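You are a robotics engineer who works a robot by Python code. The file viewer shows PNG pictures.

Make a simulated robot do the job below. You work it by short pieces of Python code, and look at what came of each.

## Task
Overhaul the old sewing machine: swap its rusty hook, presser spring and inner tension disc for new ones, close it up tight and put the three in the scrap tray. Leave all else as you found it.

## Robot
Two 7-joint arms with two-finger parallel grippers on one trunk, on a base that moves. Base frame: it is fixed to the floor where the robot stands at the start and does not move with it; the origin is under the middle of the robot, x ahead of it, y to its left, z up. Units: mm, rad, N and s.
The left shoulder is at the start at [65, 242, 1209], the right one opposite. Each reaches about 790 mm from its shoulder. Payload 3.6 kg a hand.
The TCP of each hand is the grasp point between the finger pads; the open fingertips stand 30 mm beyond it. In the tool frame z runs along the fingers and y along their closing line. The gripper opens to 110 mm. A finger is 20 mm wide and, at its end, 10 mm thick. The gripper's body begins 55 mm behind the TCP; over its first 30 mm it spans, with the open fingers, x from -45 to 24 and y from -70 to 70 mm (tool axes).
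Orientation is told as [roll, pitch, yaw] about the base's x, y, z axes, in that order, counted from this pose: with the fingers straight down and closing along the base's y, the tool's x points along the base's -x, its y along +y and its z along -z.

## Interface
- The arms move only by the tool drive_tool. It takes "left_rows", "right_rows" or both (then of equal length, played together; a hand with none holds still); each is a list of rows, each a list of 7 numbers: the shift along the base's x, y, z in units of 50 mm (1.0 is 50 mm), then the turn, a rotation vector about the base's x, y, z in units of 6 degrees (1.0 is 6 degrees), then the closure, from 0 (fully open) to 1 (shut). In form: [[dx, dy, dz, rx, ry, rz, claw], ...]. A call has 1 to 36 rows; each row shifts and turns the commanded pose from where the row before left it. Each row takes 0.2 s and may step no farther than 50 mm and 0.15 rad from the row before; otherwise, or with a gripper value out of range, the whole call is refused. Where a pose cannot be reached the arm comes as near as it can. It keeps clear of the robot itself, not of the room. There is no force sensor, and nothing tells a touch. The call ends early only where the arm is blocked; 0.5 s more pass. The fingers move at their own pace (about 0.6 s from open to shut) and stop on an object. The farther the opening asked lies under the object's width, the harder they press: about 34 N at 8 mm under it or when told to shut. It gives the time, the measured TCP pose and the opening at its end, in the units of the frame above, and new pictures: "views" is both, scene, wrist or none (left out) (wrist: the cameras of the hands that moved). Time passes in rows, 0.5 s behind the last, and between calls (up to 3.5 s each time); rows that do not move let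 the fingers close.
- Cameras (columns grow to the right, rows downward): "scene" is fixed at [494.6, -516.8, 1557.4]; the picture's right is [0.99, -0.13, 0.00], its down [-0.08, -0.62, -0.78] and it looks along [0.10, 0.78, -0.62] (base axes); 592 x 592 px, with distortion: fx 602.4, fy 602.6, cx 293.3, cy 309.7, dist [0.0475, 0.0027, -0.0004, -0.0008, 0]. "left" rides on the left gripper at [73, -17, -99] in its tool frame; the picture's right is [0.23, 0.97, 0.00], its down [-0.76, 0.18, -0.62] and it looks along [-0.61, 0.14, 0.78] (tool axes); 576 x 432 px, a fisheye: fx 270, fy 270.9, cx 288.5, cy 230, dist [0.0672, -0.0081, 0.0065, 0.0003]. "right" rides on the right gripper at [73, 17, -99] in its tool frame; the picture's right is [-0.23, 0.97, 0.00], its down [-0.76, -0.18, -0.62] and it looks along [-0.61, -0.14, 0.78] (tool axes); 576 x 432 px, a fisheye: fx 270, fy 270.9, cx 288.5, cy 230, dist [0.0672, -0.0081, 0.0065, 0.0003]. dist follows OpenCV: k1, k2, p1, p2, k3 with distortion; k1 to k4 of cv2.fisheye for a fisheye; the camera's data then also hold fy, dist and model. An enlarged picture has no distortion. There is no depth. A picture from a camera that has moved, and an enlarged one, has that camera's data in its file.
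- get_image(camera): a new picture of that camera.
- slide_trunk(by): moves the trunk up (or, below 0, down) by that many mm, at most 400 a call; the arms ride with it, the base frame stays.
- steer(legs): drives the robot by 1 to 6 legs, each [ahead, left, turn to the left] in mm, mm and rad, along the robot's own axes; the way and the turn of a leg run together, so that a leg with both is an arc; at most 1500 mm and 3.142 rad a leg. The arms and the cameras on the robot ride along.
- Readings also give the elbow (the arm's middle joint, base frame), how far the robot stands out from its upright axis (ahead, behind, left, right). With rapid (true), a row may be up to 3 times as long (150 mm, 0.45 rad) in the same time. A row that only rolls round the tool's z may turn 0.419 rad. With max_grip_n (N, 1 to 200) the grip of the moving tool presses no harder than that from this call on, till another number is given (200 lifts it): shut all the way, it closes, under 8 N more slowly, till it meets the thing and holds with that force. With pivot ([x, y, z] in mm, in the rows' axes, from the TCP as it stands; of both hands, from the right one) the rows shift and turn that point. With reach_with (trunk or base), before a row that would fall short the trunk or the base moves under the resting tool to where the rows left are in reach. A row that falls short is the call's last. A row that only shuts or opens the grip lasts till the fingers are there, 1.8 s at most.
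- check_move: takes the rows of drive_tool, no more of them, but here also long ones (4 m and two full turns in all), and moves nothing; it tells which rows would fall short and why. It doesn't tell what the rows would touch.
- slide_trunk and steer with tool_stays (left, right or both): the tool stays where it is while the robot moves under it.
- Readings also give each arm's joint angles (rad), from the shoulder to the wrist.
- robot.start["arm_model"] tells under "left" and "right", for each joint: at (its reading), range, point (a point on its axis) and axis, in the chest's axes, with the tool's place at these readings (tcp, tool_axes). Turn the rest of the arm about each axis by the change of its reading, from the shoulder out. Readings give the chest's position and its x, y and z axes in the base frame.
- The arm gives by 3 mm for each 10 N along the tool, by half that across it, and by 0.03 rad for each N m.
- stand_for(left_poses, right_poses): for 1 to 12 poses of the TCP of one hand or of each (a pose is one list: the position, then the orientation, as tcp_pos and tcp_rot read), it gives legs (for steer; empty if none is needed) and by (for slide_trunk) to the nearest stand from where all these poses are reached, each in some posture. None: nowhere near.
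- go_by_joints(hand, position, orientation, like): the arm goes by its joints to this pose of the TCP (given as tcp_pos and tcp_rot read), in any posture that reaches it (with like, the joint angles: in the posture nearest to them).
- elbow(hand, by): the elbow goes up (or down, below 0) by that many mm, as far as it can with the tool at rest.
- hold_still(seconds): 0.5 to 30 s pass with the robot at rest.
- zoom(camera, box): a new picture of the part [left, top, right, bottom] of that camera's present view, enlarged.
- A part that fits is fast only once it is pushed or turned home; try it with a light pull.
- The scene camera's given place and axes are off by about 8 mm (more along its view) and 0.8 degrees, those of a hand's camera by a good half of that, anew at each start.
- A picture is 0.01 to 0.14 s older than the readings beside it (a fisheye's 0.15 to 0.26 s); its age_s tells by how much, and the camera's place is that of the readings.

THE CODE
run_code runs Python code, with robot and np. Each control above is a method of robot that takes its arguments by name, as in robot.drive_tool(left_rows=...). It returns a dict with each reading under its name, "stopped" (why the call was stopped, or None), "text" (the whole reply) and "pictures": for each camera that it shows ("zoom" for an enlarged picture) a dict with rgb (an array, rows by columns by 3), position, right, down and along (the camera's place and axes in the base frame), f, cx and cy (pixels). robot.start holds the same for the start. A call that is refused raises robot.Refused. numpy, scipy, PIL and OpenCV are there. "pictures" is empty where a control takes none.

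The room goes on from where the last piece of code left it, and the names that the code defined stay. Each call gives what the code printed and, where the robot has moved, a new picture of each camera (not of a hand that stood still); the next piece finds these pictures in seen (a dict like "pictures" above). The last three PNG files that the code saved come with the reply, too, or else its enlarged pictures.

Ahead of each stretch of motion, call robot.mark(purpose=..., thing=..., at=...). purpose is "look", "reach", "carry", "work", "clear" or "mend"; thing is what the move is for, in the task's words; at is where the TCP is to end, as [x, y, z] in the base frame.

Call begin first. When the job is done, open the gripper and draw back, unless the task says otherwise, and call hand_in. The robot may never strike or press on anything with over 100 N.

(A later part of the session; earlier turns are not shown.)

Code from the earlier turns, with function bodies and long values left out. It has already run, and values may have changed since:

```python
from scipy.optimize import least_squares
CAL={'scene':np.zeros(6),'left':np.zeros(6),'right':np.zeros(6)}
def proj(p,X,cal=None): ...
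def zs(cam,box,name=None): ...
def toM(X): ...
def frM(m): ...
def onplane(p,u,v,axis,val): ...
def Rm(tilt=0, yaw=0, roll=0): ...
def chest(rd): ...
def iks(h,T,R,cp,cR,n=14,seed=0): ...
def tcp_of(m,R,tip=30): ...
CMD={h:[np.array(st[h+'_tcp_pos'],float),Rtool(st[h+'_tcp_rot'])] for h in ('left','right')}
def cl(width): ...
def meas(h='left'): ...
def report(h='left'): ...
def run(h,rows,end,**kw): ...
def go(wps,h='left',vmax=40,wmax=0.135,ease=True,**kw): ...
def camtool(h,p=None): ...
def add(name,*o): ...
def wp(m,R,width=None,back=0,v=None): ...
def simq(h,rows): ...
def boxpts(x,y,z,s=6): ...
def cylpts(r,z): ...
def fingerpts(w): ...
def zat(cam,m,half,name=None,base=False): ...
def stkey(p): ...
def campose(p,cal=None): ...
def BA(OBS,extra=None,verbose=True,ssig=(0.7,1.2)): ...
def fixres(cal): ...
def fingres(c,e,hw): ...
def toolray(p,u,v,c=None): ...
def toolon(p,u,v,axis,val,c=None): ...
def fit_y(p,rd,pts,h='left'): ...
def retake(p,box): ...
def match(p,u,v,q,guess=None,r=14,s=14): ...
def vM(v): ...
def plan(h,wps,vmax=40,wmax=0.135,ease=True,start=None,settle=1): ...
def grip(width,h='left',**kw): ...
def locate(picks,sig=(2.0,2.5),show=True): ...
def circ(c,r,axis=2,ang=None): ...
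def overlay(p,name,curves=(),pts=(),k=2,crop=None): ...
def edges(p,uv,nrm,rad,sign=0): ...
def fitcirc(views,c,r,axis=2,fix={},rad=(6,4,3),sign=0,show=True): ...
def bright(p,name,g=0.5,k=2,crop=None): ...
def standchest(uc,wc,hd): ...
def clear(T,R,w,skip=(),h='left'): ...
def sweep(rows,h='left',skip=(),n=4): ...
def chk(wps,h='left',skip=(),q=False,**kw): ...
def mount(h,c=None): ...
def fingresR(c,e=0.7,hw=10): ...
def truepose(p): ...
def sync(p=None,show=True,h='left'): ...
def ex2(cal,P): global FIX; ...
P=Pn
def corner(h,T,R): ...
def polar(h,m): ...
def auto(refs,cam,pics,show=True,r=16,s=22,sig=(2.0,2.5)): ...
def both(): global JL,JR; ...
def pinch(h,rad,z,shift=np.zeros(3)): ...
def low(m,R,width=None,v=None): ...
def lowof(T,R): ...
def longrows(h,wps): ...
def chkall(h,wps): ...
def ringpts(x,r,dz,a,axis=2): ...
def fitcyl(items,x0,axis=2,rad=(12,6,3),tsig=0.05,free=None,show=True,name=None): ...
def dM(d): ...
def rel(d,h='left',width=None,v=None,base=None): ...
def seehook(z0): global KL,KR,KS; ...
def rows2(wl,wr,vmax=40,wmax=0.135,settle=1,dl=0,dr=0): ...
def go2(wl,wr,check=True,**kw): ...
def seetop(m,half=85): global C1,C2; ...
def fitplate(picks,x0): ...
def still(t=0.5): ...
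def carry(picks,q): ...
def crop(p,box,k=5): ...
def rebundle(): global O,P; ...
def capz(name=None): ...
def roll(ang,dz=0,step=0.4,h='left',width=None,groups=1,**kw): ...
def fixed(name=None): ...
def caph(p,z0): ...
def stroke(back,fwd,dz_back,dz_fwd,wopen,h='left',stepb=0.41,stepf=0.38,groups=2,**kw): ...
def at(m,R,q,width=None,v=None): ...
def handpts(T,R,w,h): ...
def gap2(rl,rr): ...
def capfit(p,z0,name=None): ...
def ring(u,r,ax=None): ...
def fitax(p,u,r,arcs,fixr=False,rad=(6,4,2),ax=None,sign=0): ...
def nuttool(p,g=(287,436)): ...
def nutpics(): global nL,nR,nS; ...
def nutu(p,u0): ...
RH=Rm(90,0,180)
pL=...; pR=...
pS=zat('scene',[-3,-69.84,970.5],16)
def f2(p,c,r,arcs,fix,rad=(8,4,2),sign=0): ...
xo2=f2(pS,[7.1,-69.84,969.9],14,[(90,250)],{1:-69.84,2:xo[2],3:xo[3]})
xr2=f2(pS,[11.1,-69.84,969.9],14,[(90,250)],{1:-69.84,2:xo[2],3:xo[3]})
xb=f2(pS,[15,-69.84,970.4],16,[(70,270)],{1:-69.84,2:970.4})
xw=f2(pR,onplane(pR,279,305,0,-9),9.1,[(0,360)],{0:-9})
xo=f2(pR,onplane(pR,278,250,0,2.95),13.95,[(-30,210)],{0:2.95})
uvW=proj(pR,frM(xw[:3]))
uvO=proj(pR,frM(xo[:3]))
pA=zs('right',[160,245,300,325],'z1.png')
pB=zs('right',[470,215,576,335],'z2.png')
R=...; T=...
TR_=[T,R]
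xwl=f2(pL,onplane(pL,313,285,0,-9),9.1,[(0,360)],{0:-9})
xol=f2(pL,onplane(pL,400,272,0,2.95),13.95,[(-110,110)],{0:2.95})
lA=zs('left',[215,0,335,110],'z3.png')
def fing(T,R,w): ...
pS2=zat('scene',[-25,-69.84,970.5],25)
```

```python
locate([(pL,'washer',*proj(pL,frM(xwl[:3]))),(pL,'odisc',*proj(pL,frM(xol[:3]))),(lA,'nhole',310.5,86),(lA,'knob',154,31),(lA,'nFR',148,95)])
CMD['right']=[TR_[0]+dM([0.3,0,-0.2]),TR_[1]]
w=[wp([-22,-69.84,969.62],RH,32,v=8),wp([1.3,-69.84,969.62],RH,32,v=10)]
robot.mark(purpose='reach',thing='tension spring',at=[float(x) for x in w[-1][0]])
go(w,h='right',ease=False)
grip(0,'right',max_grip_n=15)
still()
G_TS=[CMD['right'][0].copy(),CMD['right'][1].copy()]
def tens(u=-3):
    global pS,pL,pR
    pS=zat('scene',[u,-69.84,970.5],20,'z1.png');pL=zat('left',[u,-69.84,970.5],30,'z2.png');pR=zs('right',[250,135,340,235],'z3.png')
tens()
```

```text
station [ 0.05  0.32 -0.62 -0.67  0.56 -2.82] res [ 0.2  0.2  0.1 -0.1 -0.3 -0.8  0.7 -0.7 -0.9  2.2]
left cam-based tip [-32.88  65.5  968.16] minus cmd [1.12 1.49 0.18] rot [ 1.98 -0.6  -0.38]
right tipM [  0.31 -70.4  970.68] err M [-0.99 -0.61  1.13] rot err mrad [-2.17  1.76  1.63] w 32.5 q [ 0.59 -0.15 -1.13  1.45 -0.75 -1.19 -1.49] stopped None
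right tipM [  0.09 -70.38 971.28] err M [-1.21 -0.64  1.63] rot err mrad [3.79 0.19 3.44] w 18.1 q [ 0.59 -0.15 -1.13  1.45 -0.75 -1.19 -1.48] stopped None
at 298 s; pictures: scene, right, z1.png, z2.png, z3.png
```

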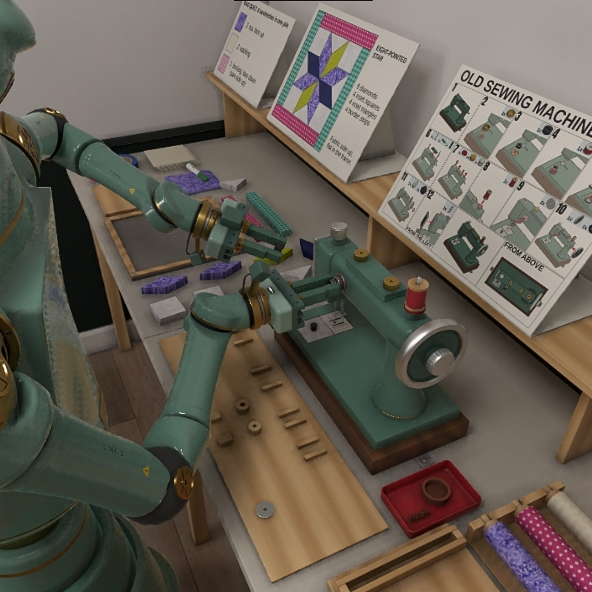

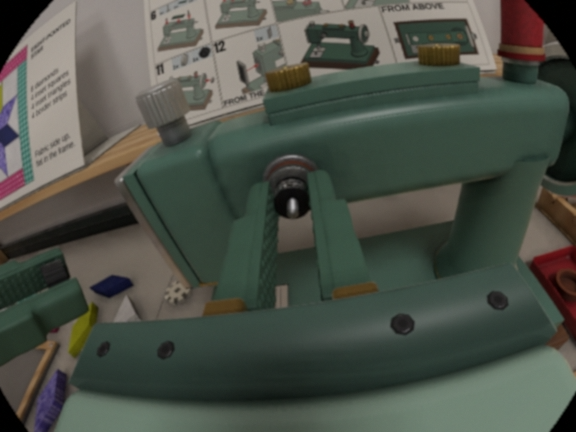

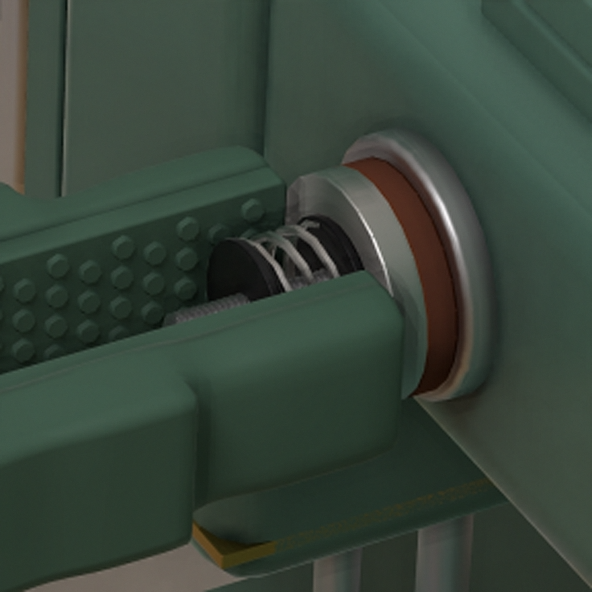

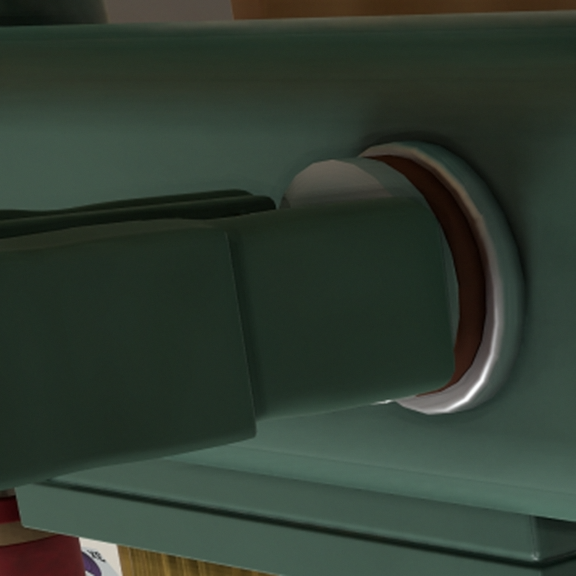

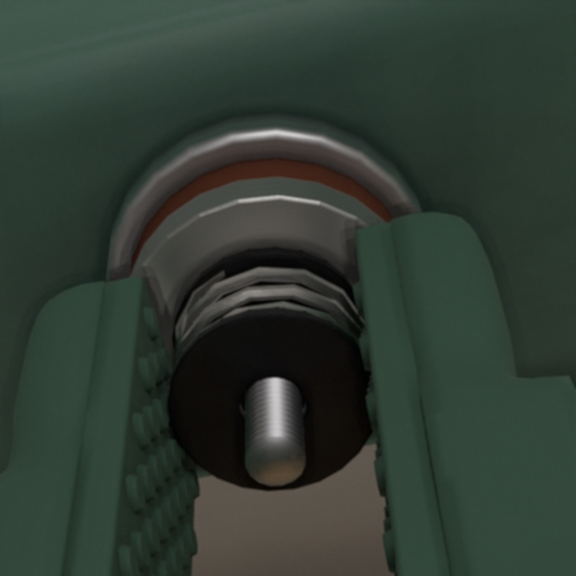

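```python
REF_TS=(pS,pL,pR)
RD0=Rm(0,0,180)
SPOT1=np.array([-178,-200,0.])
w=[rel([-6,0,0.7],'right',v=6),rel([-27,0,0.7],'right',v=12),wp([-62,-92,950],Rm(76,0,180)),wp([-135,-165,858],Rm(34,0,180)),wp(SPOT1+[0,0,798],Rm(3,0,180)),wp(SPOT1+[0,0,774],RD0,v=15)]
ok=chk(w,'right',q=True,skip=('tension',));rows,_=plan('right',w);print(gap2([],rows))
if ok:
    robot.mark(purpose='carry',thing='tension spring',at=[float(x) for x in w[-1][0]])
    go(w,h='right')
    still()
    pS=zat('scene',[-195,-230,770],60,'z1.png')
    pR=zs('right',[235,130,355,250],'z2.png')
    pT=zat('scene',[-3,-69.84,970.5],20,'z3.png')
```

```text
18 rows: every row is in reach
clearance [(13.7, ('fing', 'table'), 17), (18.6, ('fing', 'arm'), 1), (32.4, ('fing', 'head'), 1), (35.8, ('fing', 'brass'), 1)]
    [ 0.58 -0.15 -1.13  1.45 -0.76 -1.2  -1.48] 0.0
    [ 0.49 -0.11 -1.13  1.63 -0.65 -1.28 -1.61] 0.0
    [ 0.33 -0.09 -0.98  1.89 -0.19 -1.53 -1.92] 0.0
    [ 0.21 -0.17 -0.75  1.98  0.18 -1.86 -2.1 ] 0.0
    [ 0.17 -0.36 -0.48  1.89  0.4  -2.22 -2.2 ] 0.0
    [ 0.24 -0.39 -0.34  1.7   0.61 -2.46 -2.08] 0.0
[ 45.  45.  45.  53.  65.  79.  94. 109. 124. 139. 151. 159. 168. 178. 189. 195. 198. 198.]
right tipM [-177.68 -199.16  773.55] err M [ 0.26  0.87 -0.45] rot err mrad [-0.3  -2.22 -0.37] w 18.0 q [ 0.67  0.15 -0.99  1.67  1.38 -2.3  -1.43] stopped None
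at 303 s; pictures: scene, right, z1.png, z2.png, z3.png
```

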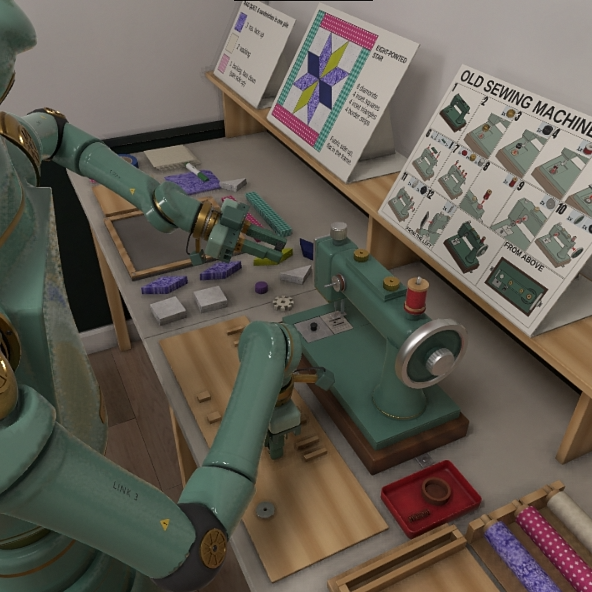

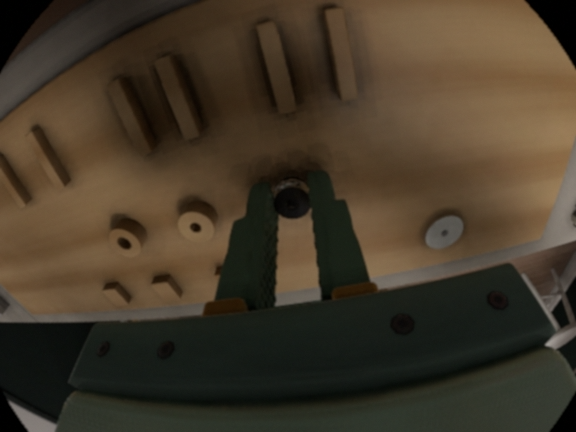

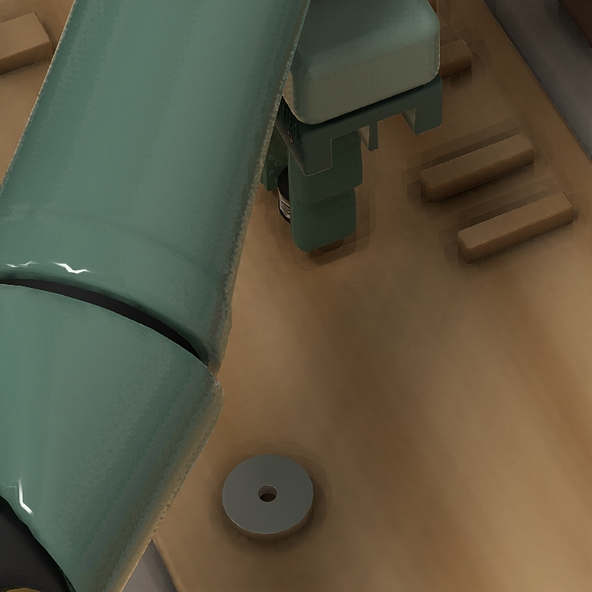

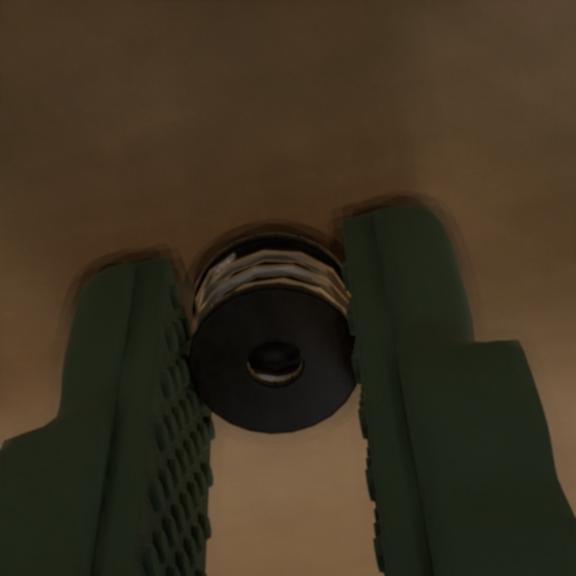

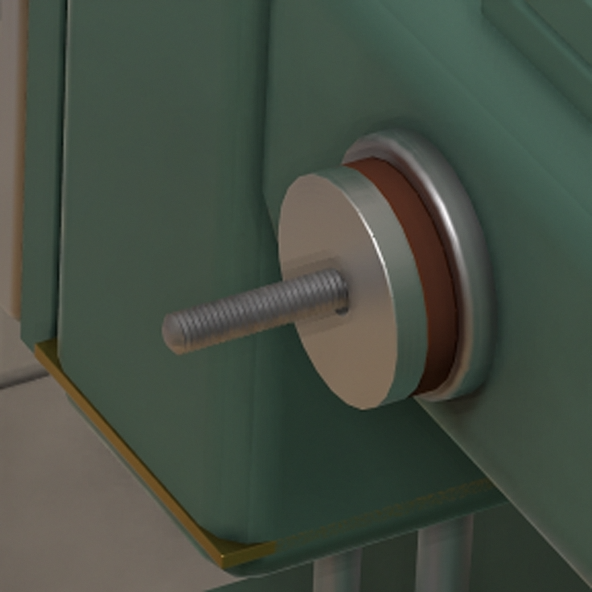

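```python
dR=zat('right',toM(P['disc']),32,'z1.png');dS_=zat('scene',toM(P['disc']),14,'z2.png');hR=zs('right',[95,190,225,270],'z3.png')
c=toM(P['disc'])
xa=fitcirc([(dS_,(0,360))],c,13.95,fix={2:767.7},rad=(8,4,2))
xb=fitcirc([(dR,(0,360))],c,13.95,fix={2:767.7},rad=(25,12,6,3))
print(proj(hR,P['holder2']),proj(hR,frM([-184.35,-84.95,775.5])))
```

```text
centre [-231.54 -290.58  767.7 ] dia 27.9 rms 0.28
centre [-231.2  -289.76  767.7 ] dia 27.76 rms 0.26
[464.11 279.65] [155.59 340.33]
at 303 s; pictures: z1.png, z2.png, z3.png
```

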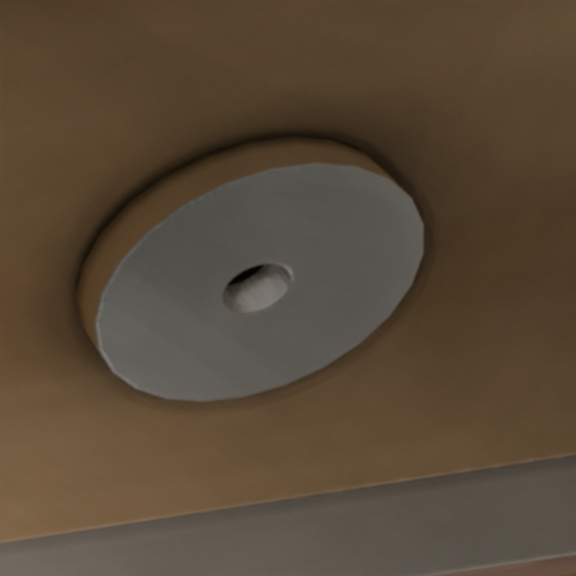

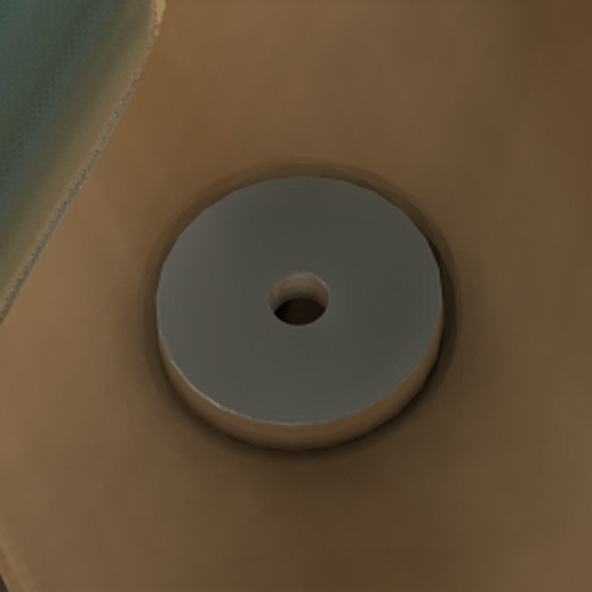

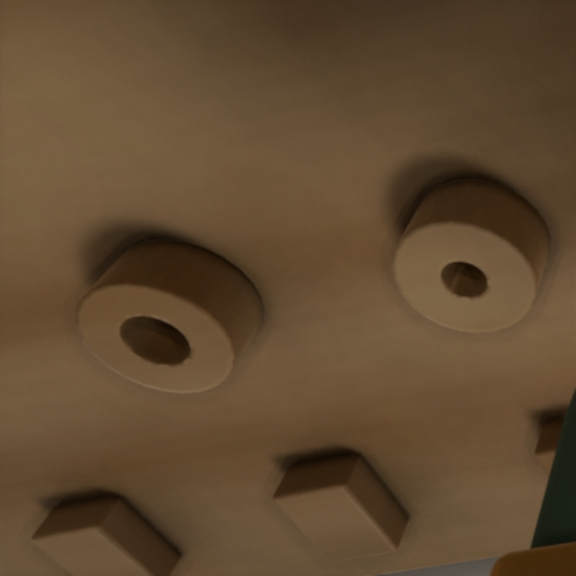

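```python
P['holder1']=frM([-184.35,-84.95,775.5])
T,R=locate([(dR,'disc',*proj(dR,frM(xb[:3]))),(hR,'holder2',464.5,279.5),(hR,'holder1',155,340.5)])
REFD=[(hR,'holder2',464.5,279.5),(hR,'holder1',155,340.5)]
x1=fitcirc([(dS_,(170,310))],[xa[0],xa[1],763.7],13.95,fix={0:xa[0],1:xa[1],3:13.95},rad=(8,4,2))
xb=fitcirc([(dR,(0,360))],c,13.95,fix={2:767.7},rad=(10,6,3))
x2=fitcirc([(dR,(-20,90))],[xb[0],xb[1],763.7],13.95,fix={0:xb[0],1:xb[1],3:xb[3]},rad=(10,4,2))
xh=fitcirc([(hR,(0,360))],[-184.5,-139.7,775.5],11,fix={2:775.5},rad=(10,4,2))
x3=fitcirc([(hR,(-80,20))],[xh[0],xh[1],763.7],xh[3],fix={0:xh[0],1:xh[1],3:xh[3]},rad=(10,4,2))
overlay(dS_,'z1.png',[circ(xa[:3],xa[3]),circ(x1[:3],x1[3])],k=1);overlay(dR,'z2.png',[circ(xb[:3],xb[3]),circ(x2[:3],x2[3])],k=1);overlay(hR,'z3.png',[circ(xh[:3],xh[3]),circ(x3[:3],x3[3])],k=1)
```

```text
station [ 0.13 -0.01 -0.62  0.13  1.21 -0.12] res [ 0.2 -0.  -0.7  0.2  0.5 -0.2]
right cam-based tip [-176.62 -198.54  774.18] minus cmd [1.28 1.47 0.18] rot [-0.14 -3.46 -0.21]
centre [-231.54 -290.58  763.92] dia 27.9 rms 0.47
centre [-231.35 -290.53  767.7 ] dia 27.89 rms 0.24
centre [-231.35 -290.53  763.75] dia 27.89 rms 0.5
centre [-184.46 -139.95  775.5 ] dia 21.84 rms 0.38
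centre [-184.46 -139.95  763.35] dia 21.84 rms 0.52
at 303 s; pictures: z1.png, z2.png, z3.png
```

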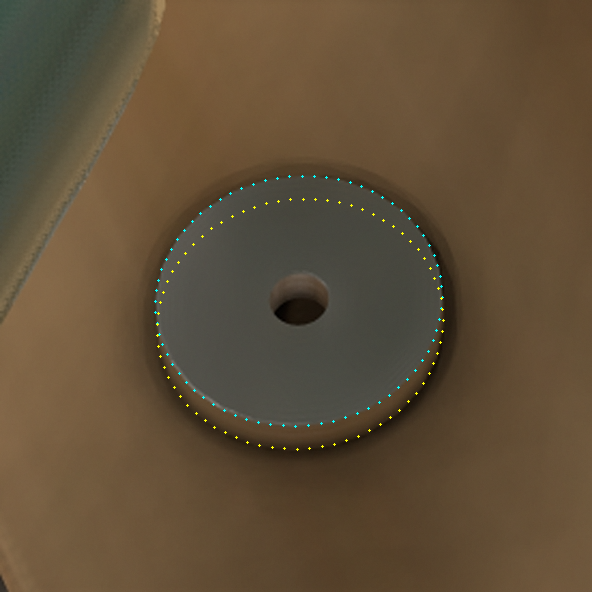

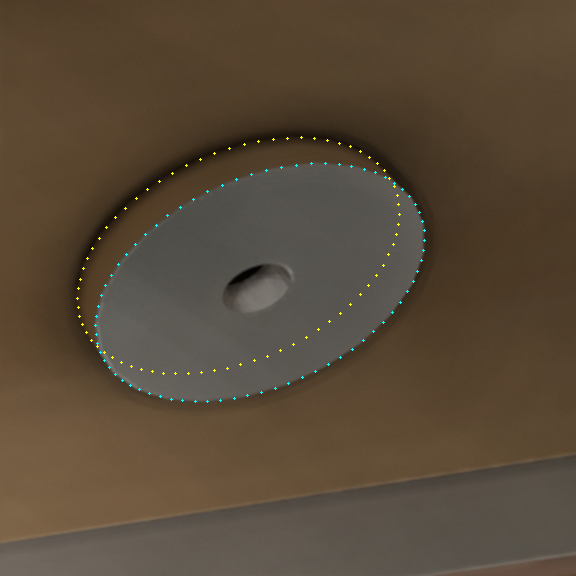

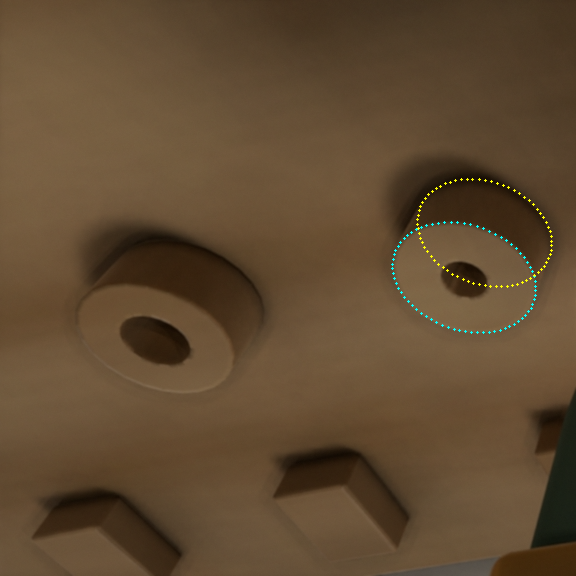

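```python
BOARD=763.6;OFFB=np.array([1.28,1.47,0.18])
robot.mark(purpose='carry',thing='tension spring',at=[float(x) for x in CMD['right'][0]-[0,0,9.1]])
go([rel([0,0,-9.1],'right',v=5)],h='right',ease=False)
PUT_TS=[CMD['right'][0].copy(),CMD['right'][1].copy()]
robot.mark(purpose='clear',thing='tension spring',at=[float(x) for x in CMD['right'][0]])
grip(38,'right',max_grip_n=200)
PUT_TS_PIC=zs('right',[235,130,355,250],'z2.png')
def up_to_stud(frm,uend,width=None,z=969.6):
    return [rel([0,0,18],'right',v=14),wp([-137,frm*0.55-55,858],Rm(34,0,180),width),wp([-66,-88,952],Rm(77,0,180),width),wp([-36,-69.84,z],RH,width,v=25),wp([uend,-69.84,z],RH,width,v=14)]
w=up_to_stud(-200,-4)
ok=chk(w,'right',skip=('tension',));rows,_=plan('right',w);print(gap2([],rows))
if ok:
    robot.mark(purpose='reach',thing='outer tension disc',at=[float(x) for x in w[-1][0]])
    go(w,h='right')
    still()
    tens()
    pL=zat('scene',[-178,-200,770],20,'z2.png')
```

```text
right tipM [-176.4  -200.84  768.55] err M [ 1.48 -0.81  3.65] rot err mrad [ 0.35 -4.11 -0.38] w 18.1 q [ 0.65  0.15 -0.99  1.65  1.35 -2.26 -1.47] stopped None
right tipM [-178.12 -201.84  765.25] err M [-0.24 -1.81  0.35] rot err mrad [ 0.35 -4.11 -0.38] w 37.9 q [ 0.65  0.16 -0.99  1.66  1.35 -2.26 -1.47] stopped None
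18 rows: every row is in reach
clearance [(11.3, ('fing', 'table'), 1), (18.5, ('fing', 'head'), 17), (21.0, ('fing', 'arm'), 17), (37.9, ('fing', 'brass'), 17)]
[199. 192. 180. 169. 160. 153. 143. 128. 113.  98.  83.  68.  56.  46.  45.  45.  45.  45.]
right tipM [ -3.92 -69.8  969.66] err M [ 0.08 -0.   -0.05] rot err mrad [ 2.54 -2.82  1.44] w 37.9 q [ 1.   -0.06 -1.62  1.46 -0.21 -1.66 -1.  ] stopped None
at 309 s; pictures: scene, right, z1.png, z3.png, z2.png
```

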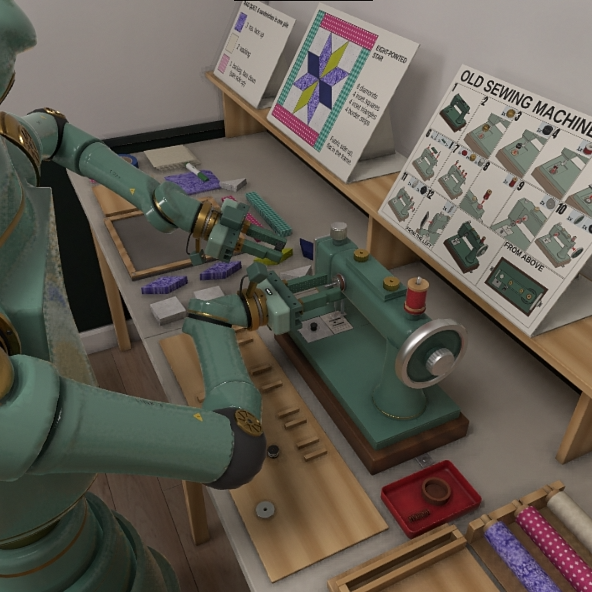

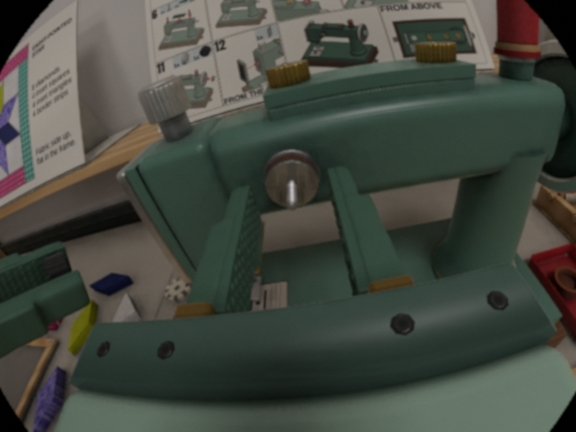

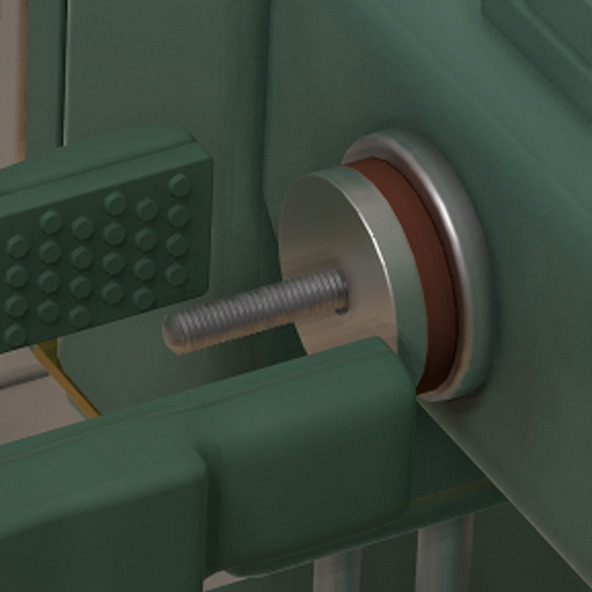

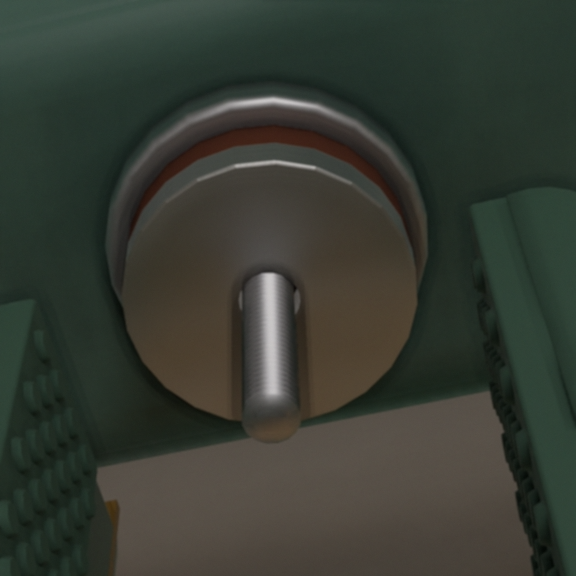

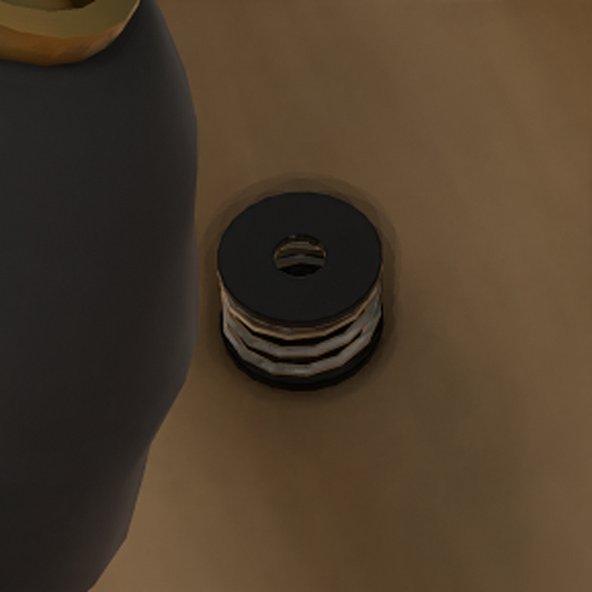

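```python
xo=f2(pR,onplane(pR,270,290,0,2.95),13.95,[(0,360)],{0:2.95})
pA=zs('right',[150,255,300,325]);pB=zs('right',[490,215,576,335])
T,R=locate([(pR,'odisc',*proj(pR,frM(xo[:3])))])
def stfit(p,rings,extra=(),sig=(2.0,2.5),show=True):
    """fix a hand camera's stop from rings (centre, radius, axis, arcs) of known size, plus picks"""
    campose(p);k=p['_k'];x=CAL.get(k,np.zeros(6)).copy()
    for rd in (8,4,3):
        CAL[k]=x;data=[]
        for c,r,ax,arcs in rings:
            a=np.concatenate([np.radians(np.arange(a0,a1,4.)) for a0,a1 in arcs]);X=frM(circ(c,r,ax,a))
            uv=proj(p,X);t=proj(p,frM(circ(c,r,ax,a+0.01)))-uv;n=np.stack([t[:,1],-t[:,0]],1);n/=np.linalg.norm(n,axis=1)[:,None]
            n*=np.sign(((uv-proj(p,frM(c)))*n).sum(1))[:,None];e,m=edges(p,uv,n,rd,0);data.append((X,e,n,np.clip(m/np.median(m),0,1)))
        def res(y):
            cal=dict(CAL);cal[k]=y
            r=[0.35*w*((proj(p,X,cal)-e)*n).sum(1) for X,e,n,w in data]
            r+=[(proj(q,P[n],cal)-[u,v])/np.hypot(1,0.2*q['f']/np.linalg.norm(P[n]-q['position'])) for q,n,u,v in extra]
            return np.concatenate(r+[y/np.repeat(sig,3)])
        x=least_squares(res,x,loss='soft_l1',f_scale=1).x
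    CAL[k]=x
    if show: print('station',x)
    return sync(p,show)
T,R=stfit(pR,[([2.95,-69.84,969.6],13.95,0,[(0,360)]),([7,-69.84,969.6],13.95,0,[(30,150)])])
pS2=zat('scene',[-8,-69.84,970.5],20);pL=zat('left',[-3,-69.84,970.5],30)
def fing(T,R,w): return [toM(T+np.array([[xx,s*(w/2+1),zz] for xx in (-10,10) for zz in np.linspace(8,30,12)]+[[xx,s*(w/2+1),30] for xx in np.linspace(-10,10,10)]+[[xx,s*(w/2+10),30] for xx in np.linspace(-10,10,10)])@R.T) for s in (1,-1)]
overlay(pS2,'z1.png',fing(T,R,37.9),k=2)
overlay(pL,'z2.png',fing(T,R,37.9)+[circ([2.95,-69.84,969.6],13.95,0)],k=2)
```

```text
centre [  2.95 -69.92 972.74] dia 29.39 rms 0.87
station [ 0.59  2.58  0.36 -0.5   0.13  0.03] res [0.  0.1]
right cam-based tip [ -4.68 -69.71 968.29] minus cmd [-0.68  0.09 -1.38] rot [ 1.69 -2.56  1.23]
station [ 0.53  1.54  2.15 -0.1   0.28  0.15]
right cam-based tip [ -2.6  -69.61 968.06] minus cmd [ 1.4   0.2  -1.63] rot [ 1.69 -2.91  0.95]
at 309 s; pictures: z1.png, z2.png
```

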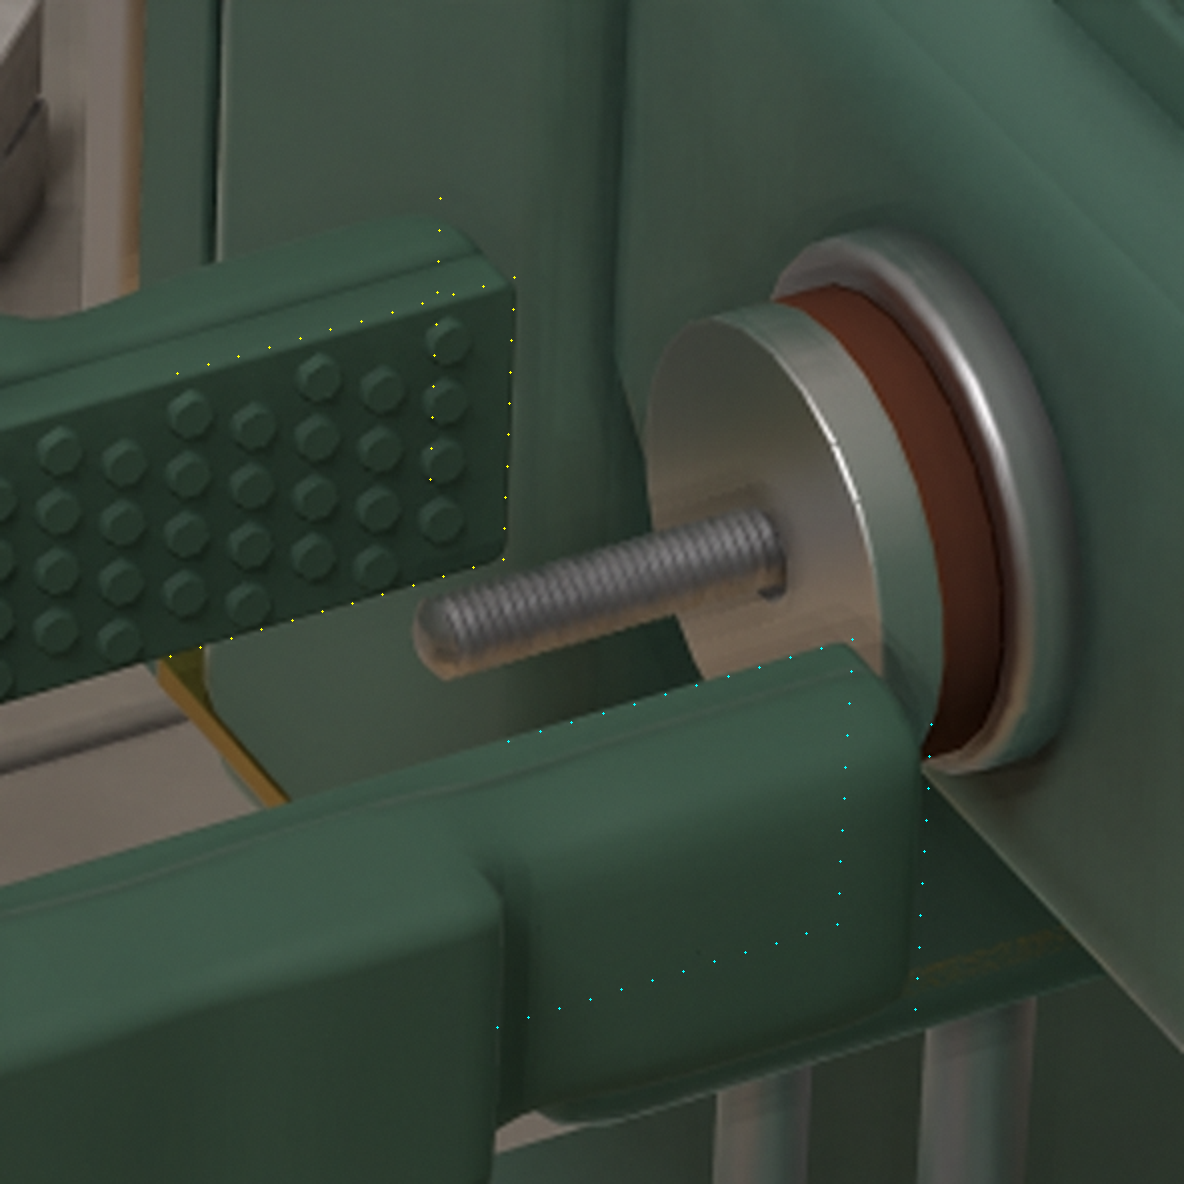

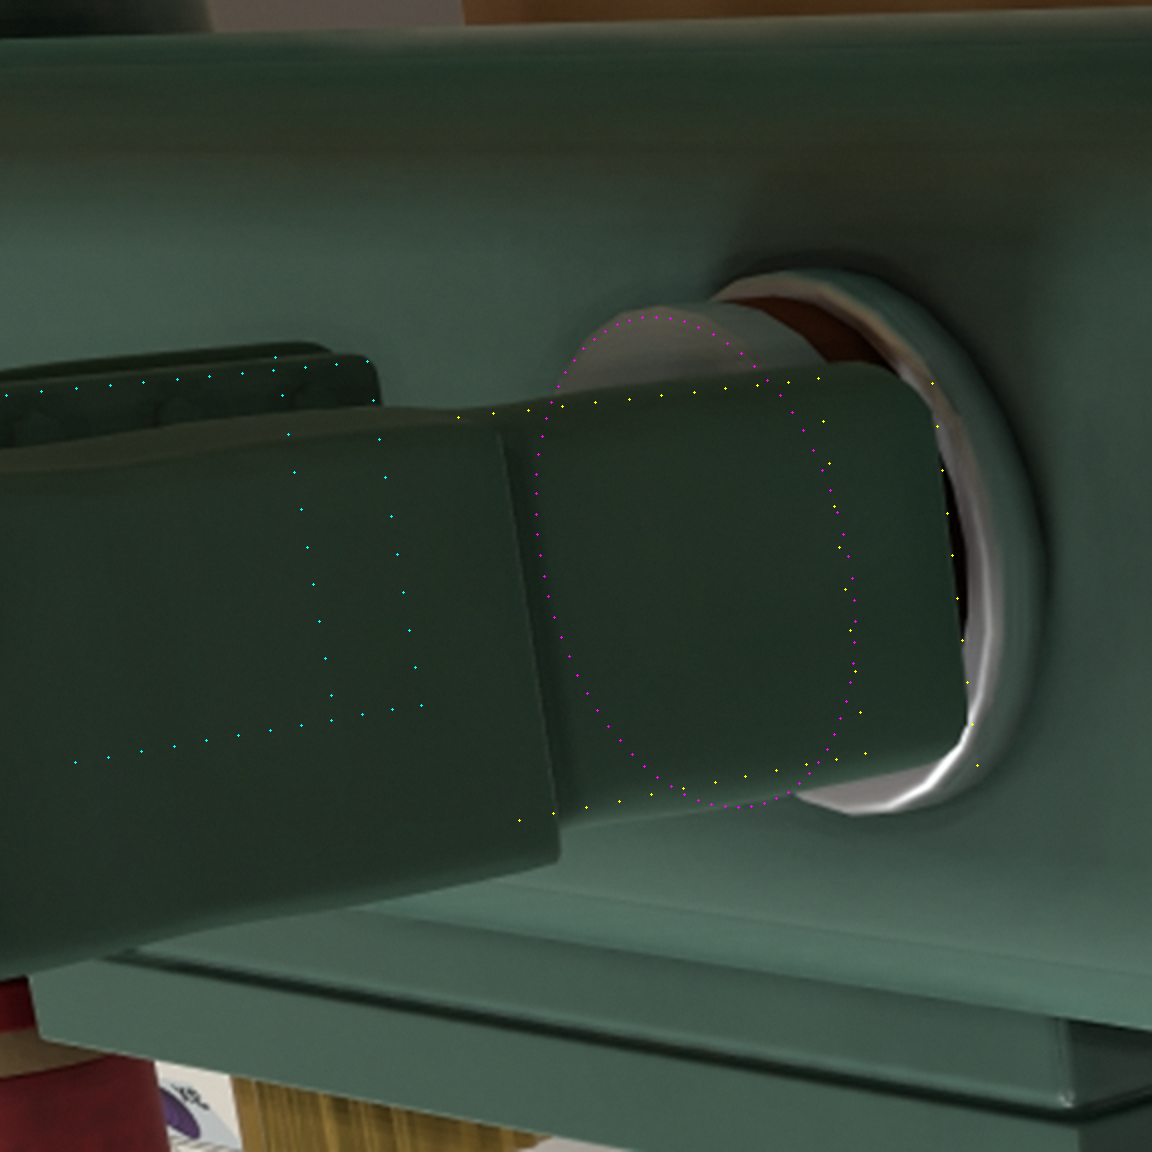

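```python
CMD['right']=[T,R]
w=[wp([6.1,-69.84,969.6],RH,38,v=5)]
robot.mark(purpose='reach',thing='outer tension disc',at=[float(x) for x in w[-1][0]])
go(w,h='right',ease=False)
grip(0,'right',max_grip_n=18)
G_OD=[CMD['right'][0].copy(),CMD['right'][1].copy()]
REF_OD=(zat('scene',[-3,-69.84,970.5],20),zs('right',[250,135,340,235],'z2.png'))
robot.mark(purpose='carry',thing='outer tension disc',at=[float(x) for x in frM([-178,-258,795])])
go([rel([-8,0,0.7],'right',v=4)],h='right',ease=False)
still()
pS=zat('scene',[-3,-69.84,970.5],20,'z1.png');pR=zs('right',[250,135,340,235],'z3.png')
```

```text
right tipM [  5.27 -70.68 972.15] err M [-0.83 -0.94  2.55] rot err mrad [-0.13  0.15  3.44] w 37.9 q [ 1.02 -0.07 -1.61  1.44 -0.2  -1.64 -1.  ] stopped None
right tipM [  5.24 -70.55 972.36] err M [-0.86 -0.72  2.65] rot err mrad [ 1.89 -3.29  0.44] w 27.2 q [ 1.02 -0.07 -1.61  1.44 -0.2  -1.64 -1.  ] stopped None
right tipM [ -3.96 -70.81 973.13] err M [-2.06 -1.05  2.75] rot err mrad [ 1.38 -2.43  2.44] w 27.2 q [ 1.   -0.06 -1.61  1.47 -0.2  -1.66 -1.01] stopped None
at 312 s; pictures: scene, right, z2.png, z1.png, z3.png
```

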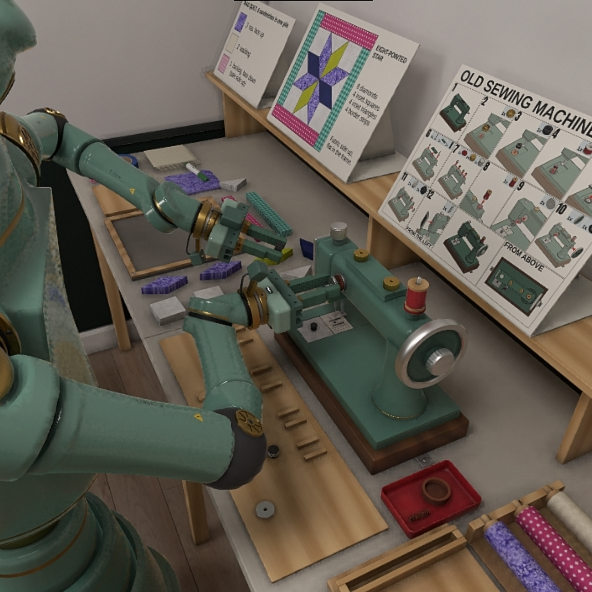

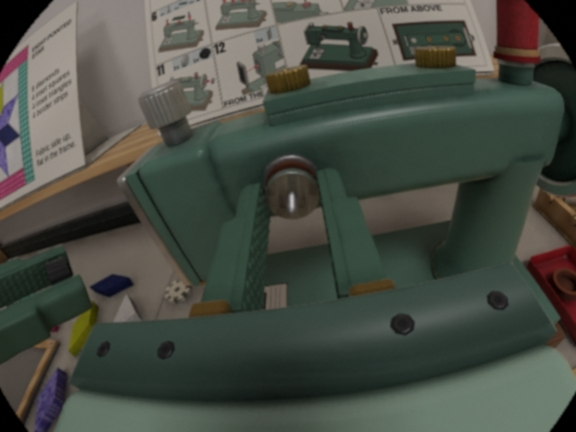

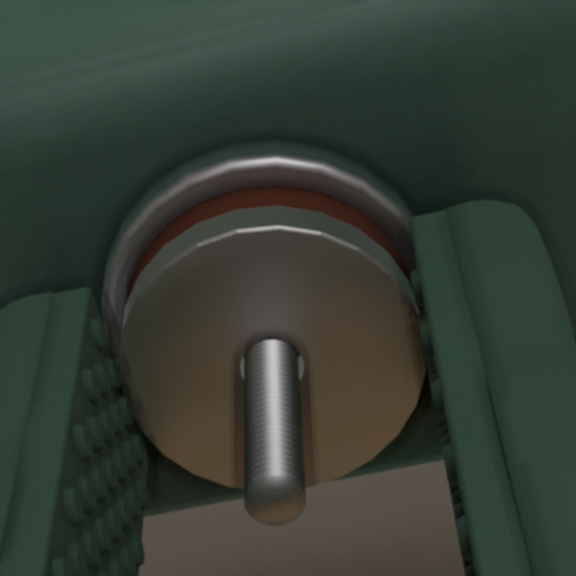

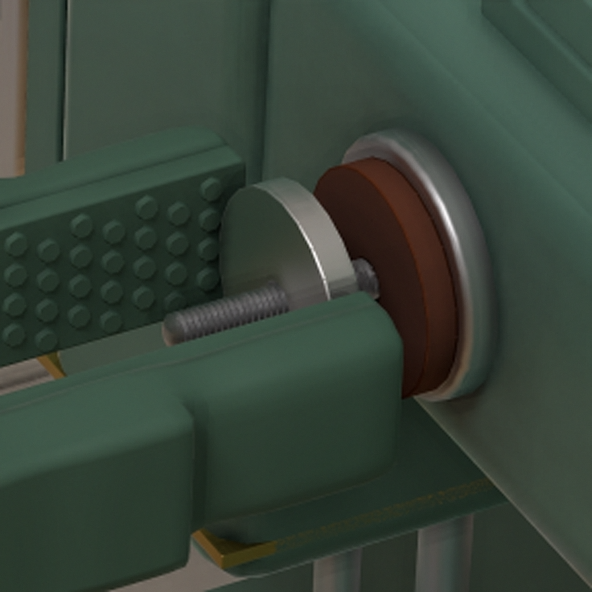

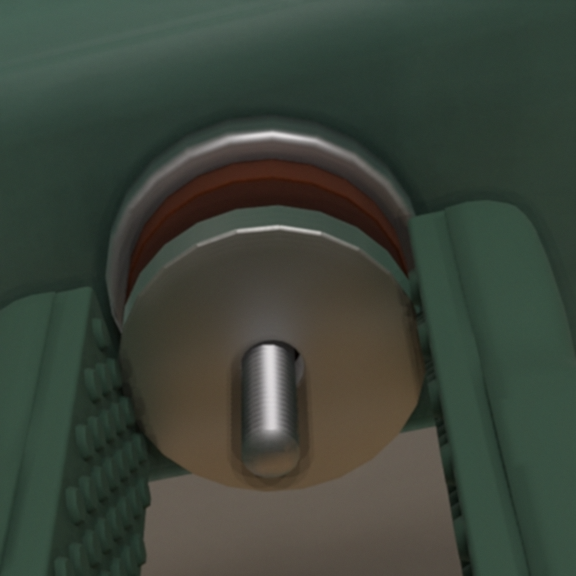

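```python
SPOT2=np.array([-178,-258,0.])
w=[rel([-27,0,0],'right',v=10),wp([-64,-98,950],Rm(76,0,180)),wp([-137,-200,858],Rm(34,0,180)),wp(SPOT2+[0,0,798],Rm(3,0,180)),wp(SPOT2+[0,0,772],RD0,v=15)]
ok=chk(w,'right',skip=('tension',))
if ok:
    go(w,h='right')
    still()
    pS=zat('scene',[-178,-258,772],22,'z1.png')
    pR=zs('right',[245,140,345,240],'z2.png')
    dR=zat('right',toM(P['disc']),36);hR=zat('right',[-181,-170,775.5],60,'z3.png')
    print(proj(hR,P['holder2']),proj(hR,P['holder1']))
```

```text
18 rows: every row is in reach
clearance [(11.7, ('fing', 'table'), 17), (23.8, ('fing', 'arm'), 1), (34.7, ('fing', 'head'), 1), (40.0, ('fing', 'brass'), 1)]
right tipM [-179.45 -257.74  775.65] err M [-1.51  0.16  3.65] rot err mrad [ 3.49 -0.91  3.63] w 27.2 q [ 0.7   0.34 -1.01  1.76  1.45 -2.2  -1.5 ] stopped None
[159.96 338.57] [-131.99  395.03]
at 317 s; pictures: scene, right, z1.png, z2.png, z3.png
```

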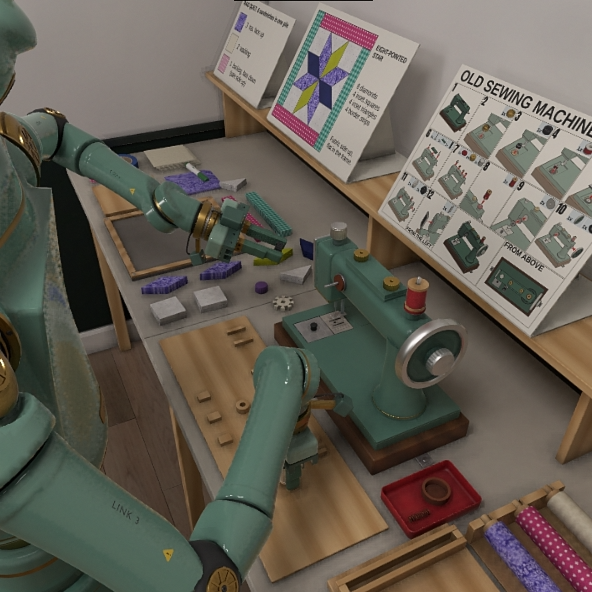

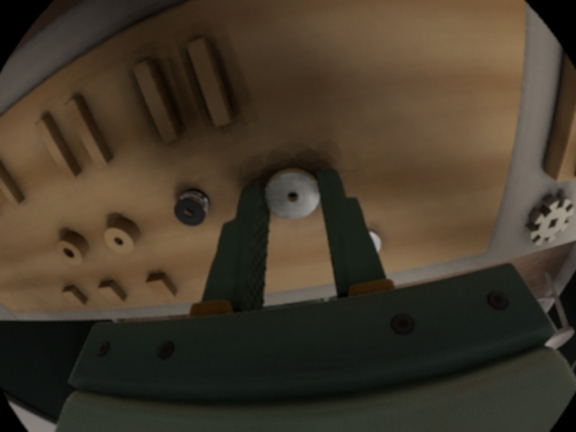

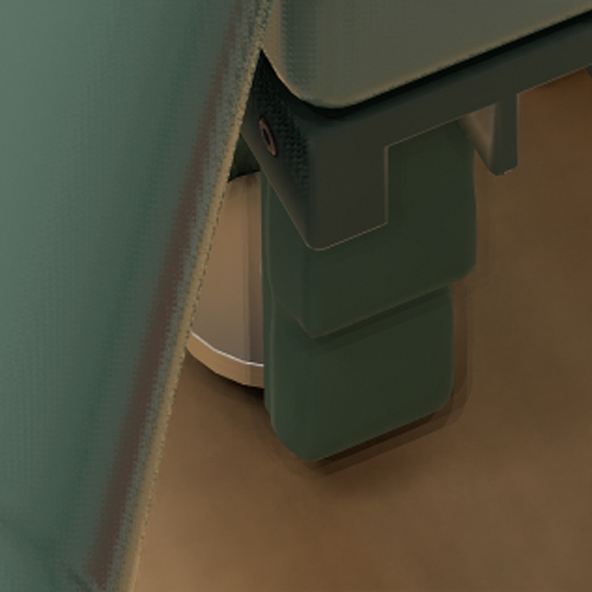

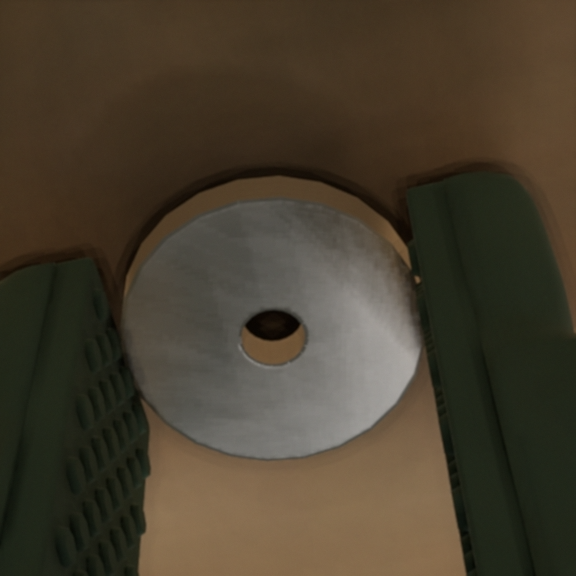

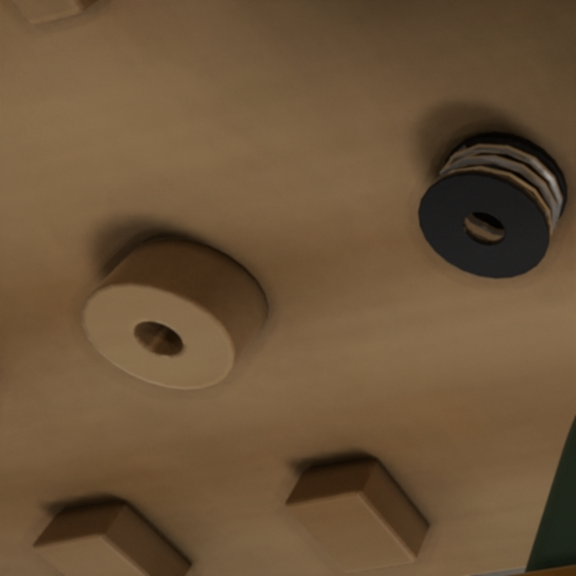

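```python
h1=zat('right',toM(P['holder1']),30);x1=fitcirc([(h1,(0,360))],[-184.35,-84.95,775.5],12.15,fix={2:775.5},rad=(12,6,3))
xh=fitcirc([(hR,(0,360))],[-184.5,-139.7,775.5],10.9,fix={2:775.5},rad=(10,4,2))
ex=[(h1,'holder1',*proj(h1,frM(x1[:3]))),(hR,'holder2',*proj(hR,frM(xh[:3])))]
T,R=stfit(dR,[([-231.35,-290.55,767.7],13.95,2,[(215,325)])],ex)
overlay(dR,'z2.png',[circ([-231.35,-290.55,767.7],13.95)],k=1)
xs=fitcirc([(hR,(0,360))],[-178,-200,775.6],9.1,fix={2:775.6},rad=(16,8,4,2))
c=toM(T+R[:,2]*26.85);xd=fitcirc([(pR,(0,360))],c,13.95,fix={2:c[2]},rad=(8,4,2));print('disc in tool',(frM(xd[:3])-T)@R)
overlay(pS,'z1.png',fing(T,R,27.2)+[circ(xd[:3],13.95),circ(xd[:3]-[0,0,4],13.95)],k=2)
```

```text
centre [-184.38  -84.43  775.5 ] dia 23.9 rms 0.34
centre [-184.44 -139.56  775.5 ] dia 21.89 rms 0.44
station [ 0.37 -0.09 -0.51  0.17  1.41 -0.2 ]
right cam-based tip [-178.32 -257.52  774.68] minus cmd [-0.46  0.45  2.67] rot [ 0.9  -4.59  4.89]
centre [-176.25 -199.62  775.6 ] dia 18.55 rms 0.56
centre [-178.71 -257.59  777.82] dia 27.14 rms 0.3
disc in tool [-0.37  0.06 26.85]
at 317 s; pictures: z2.png, z1.png
```

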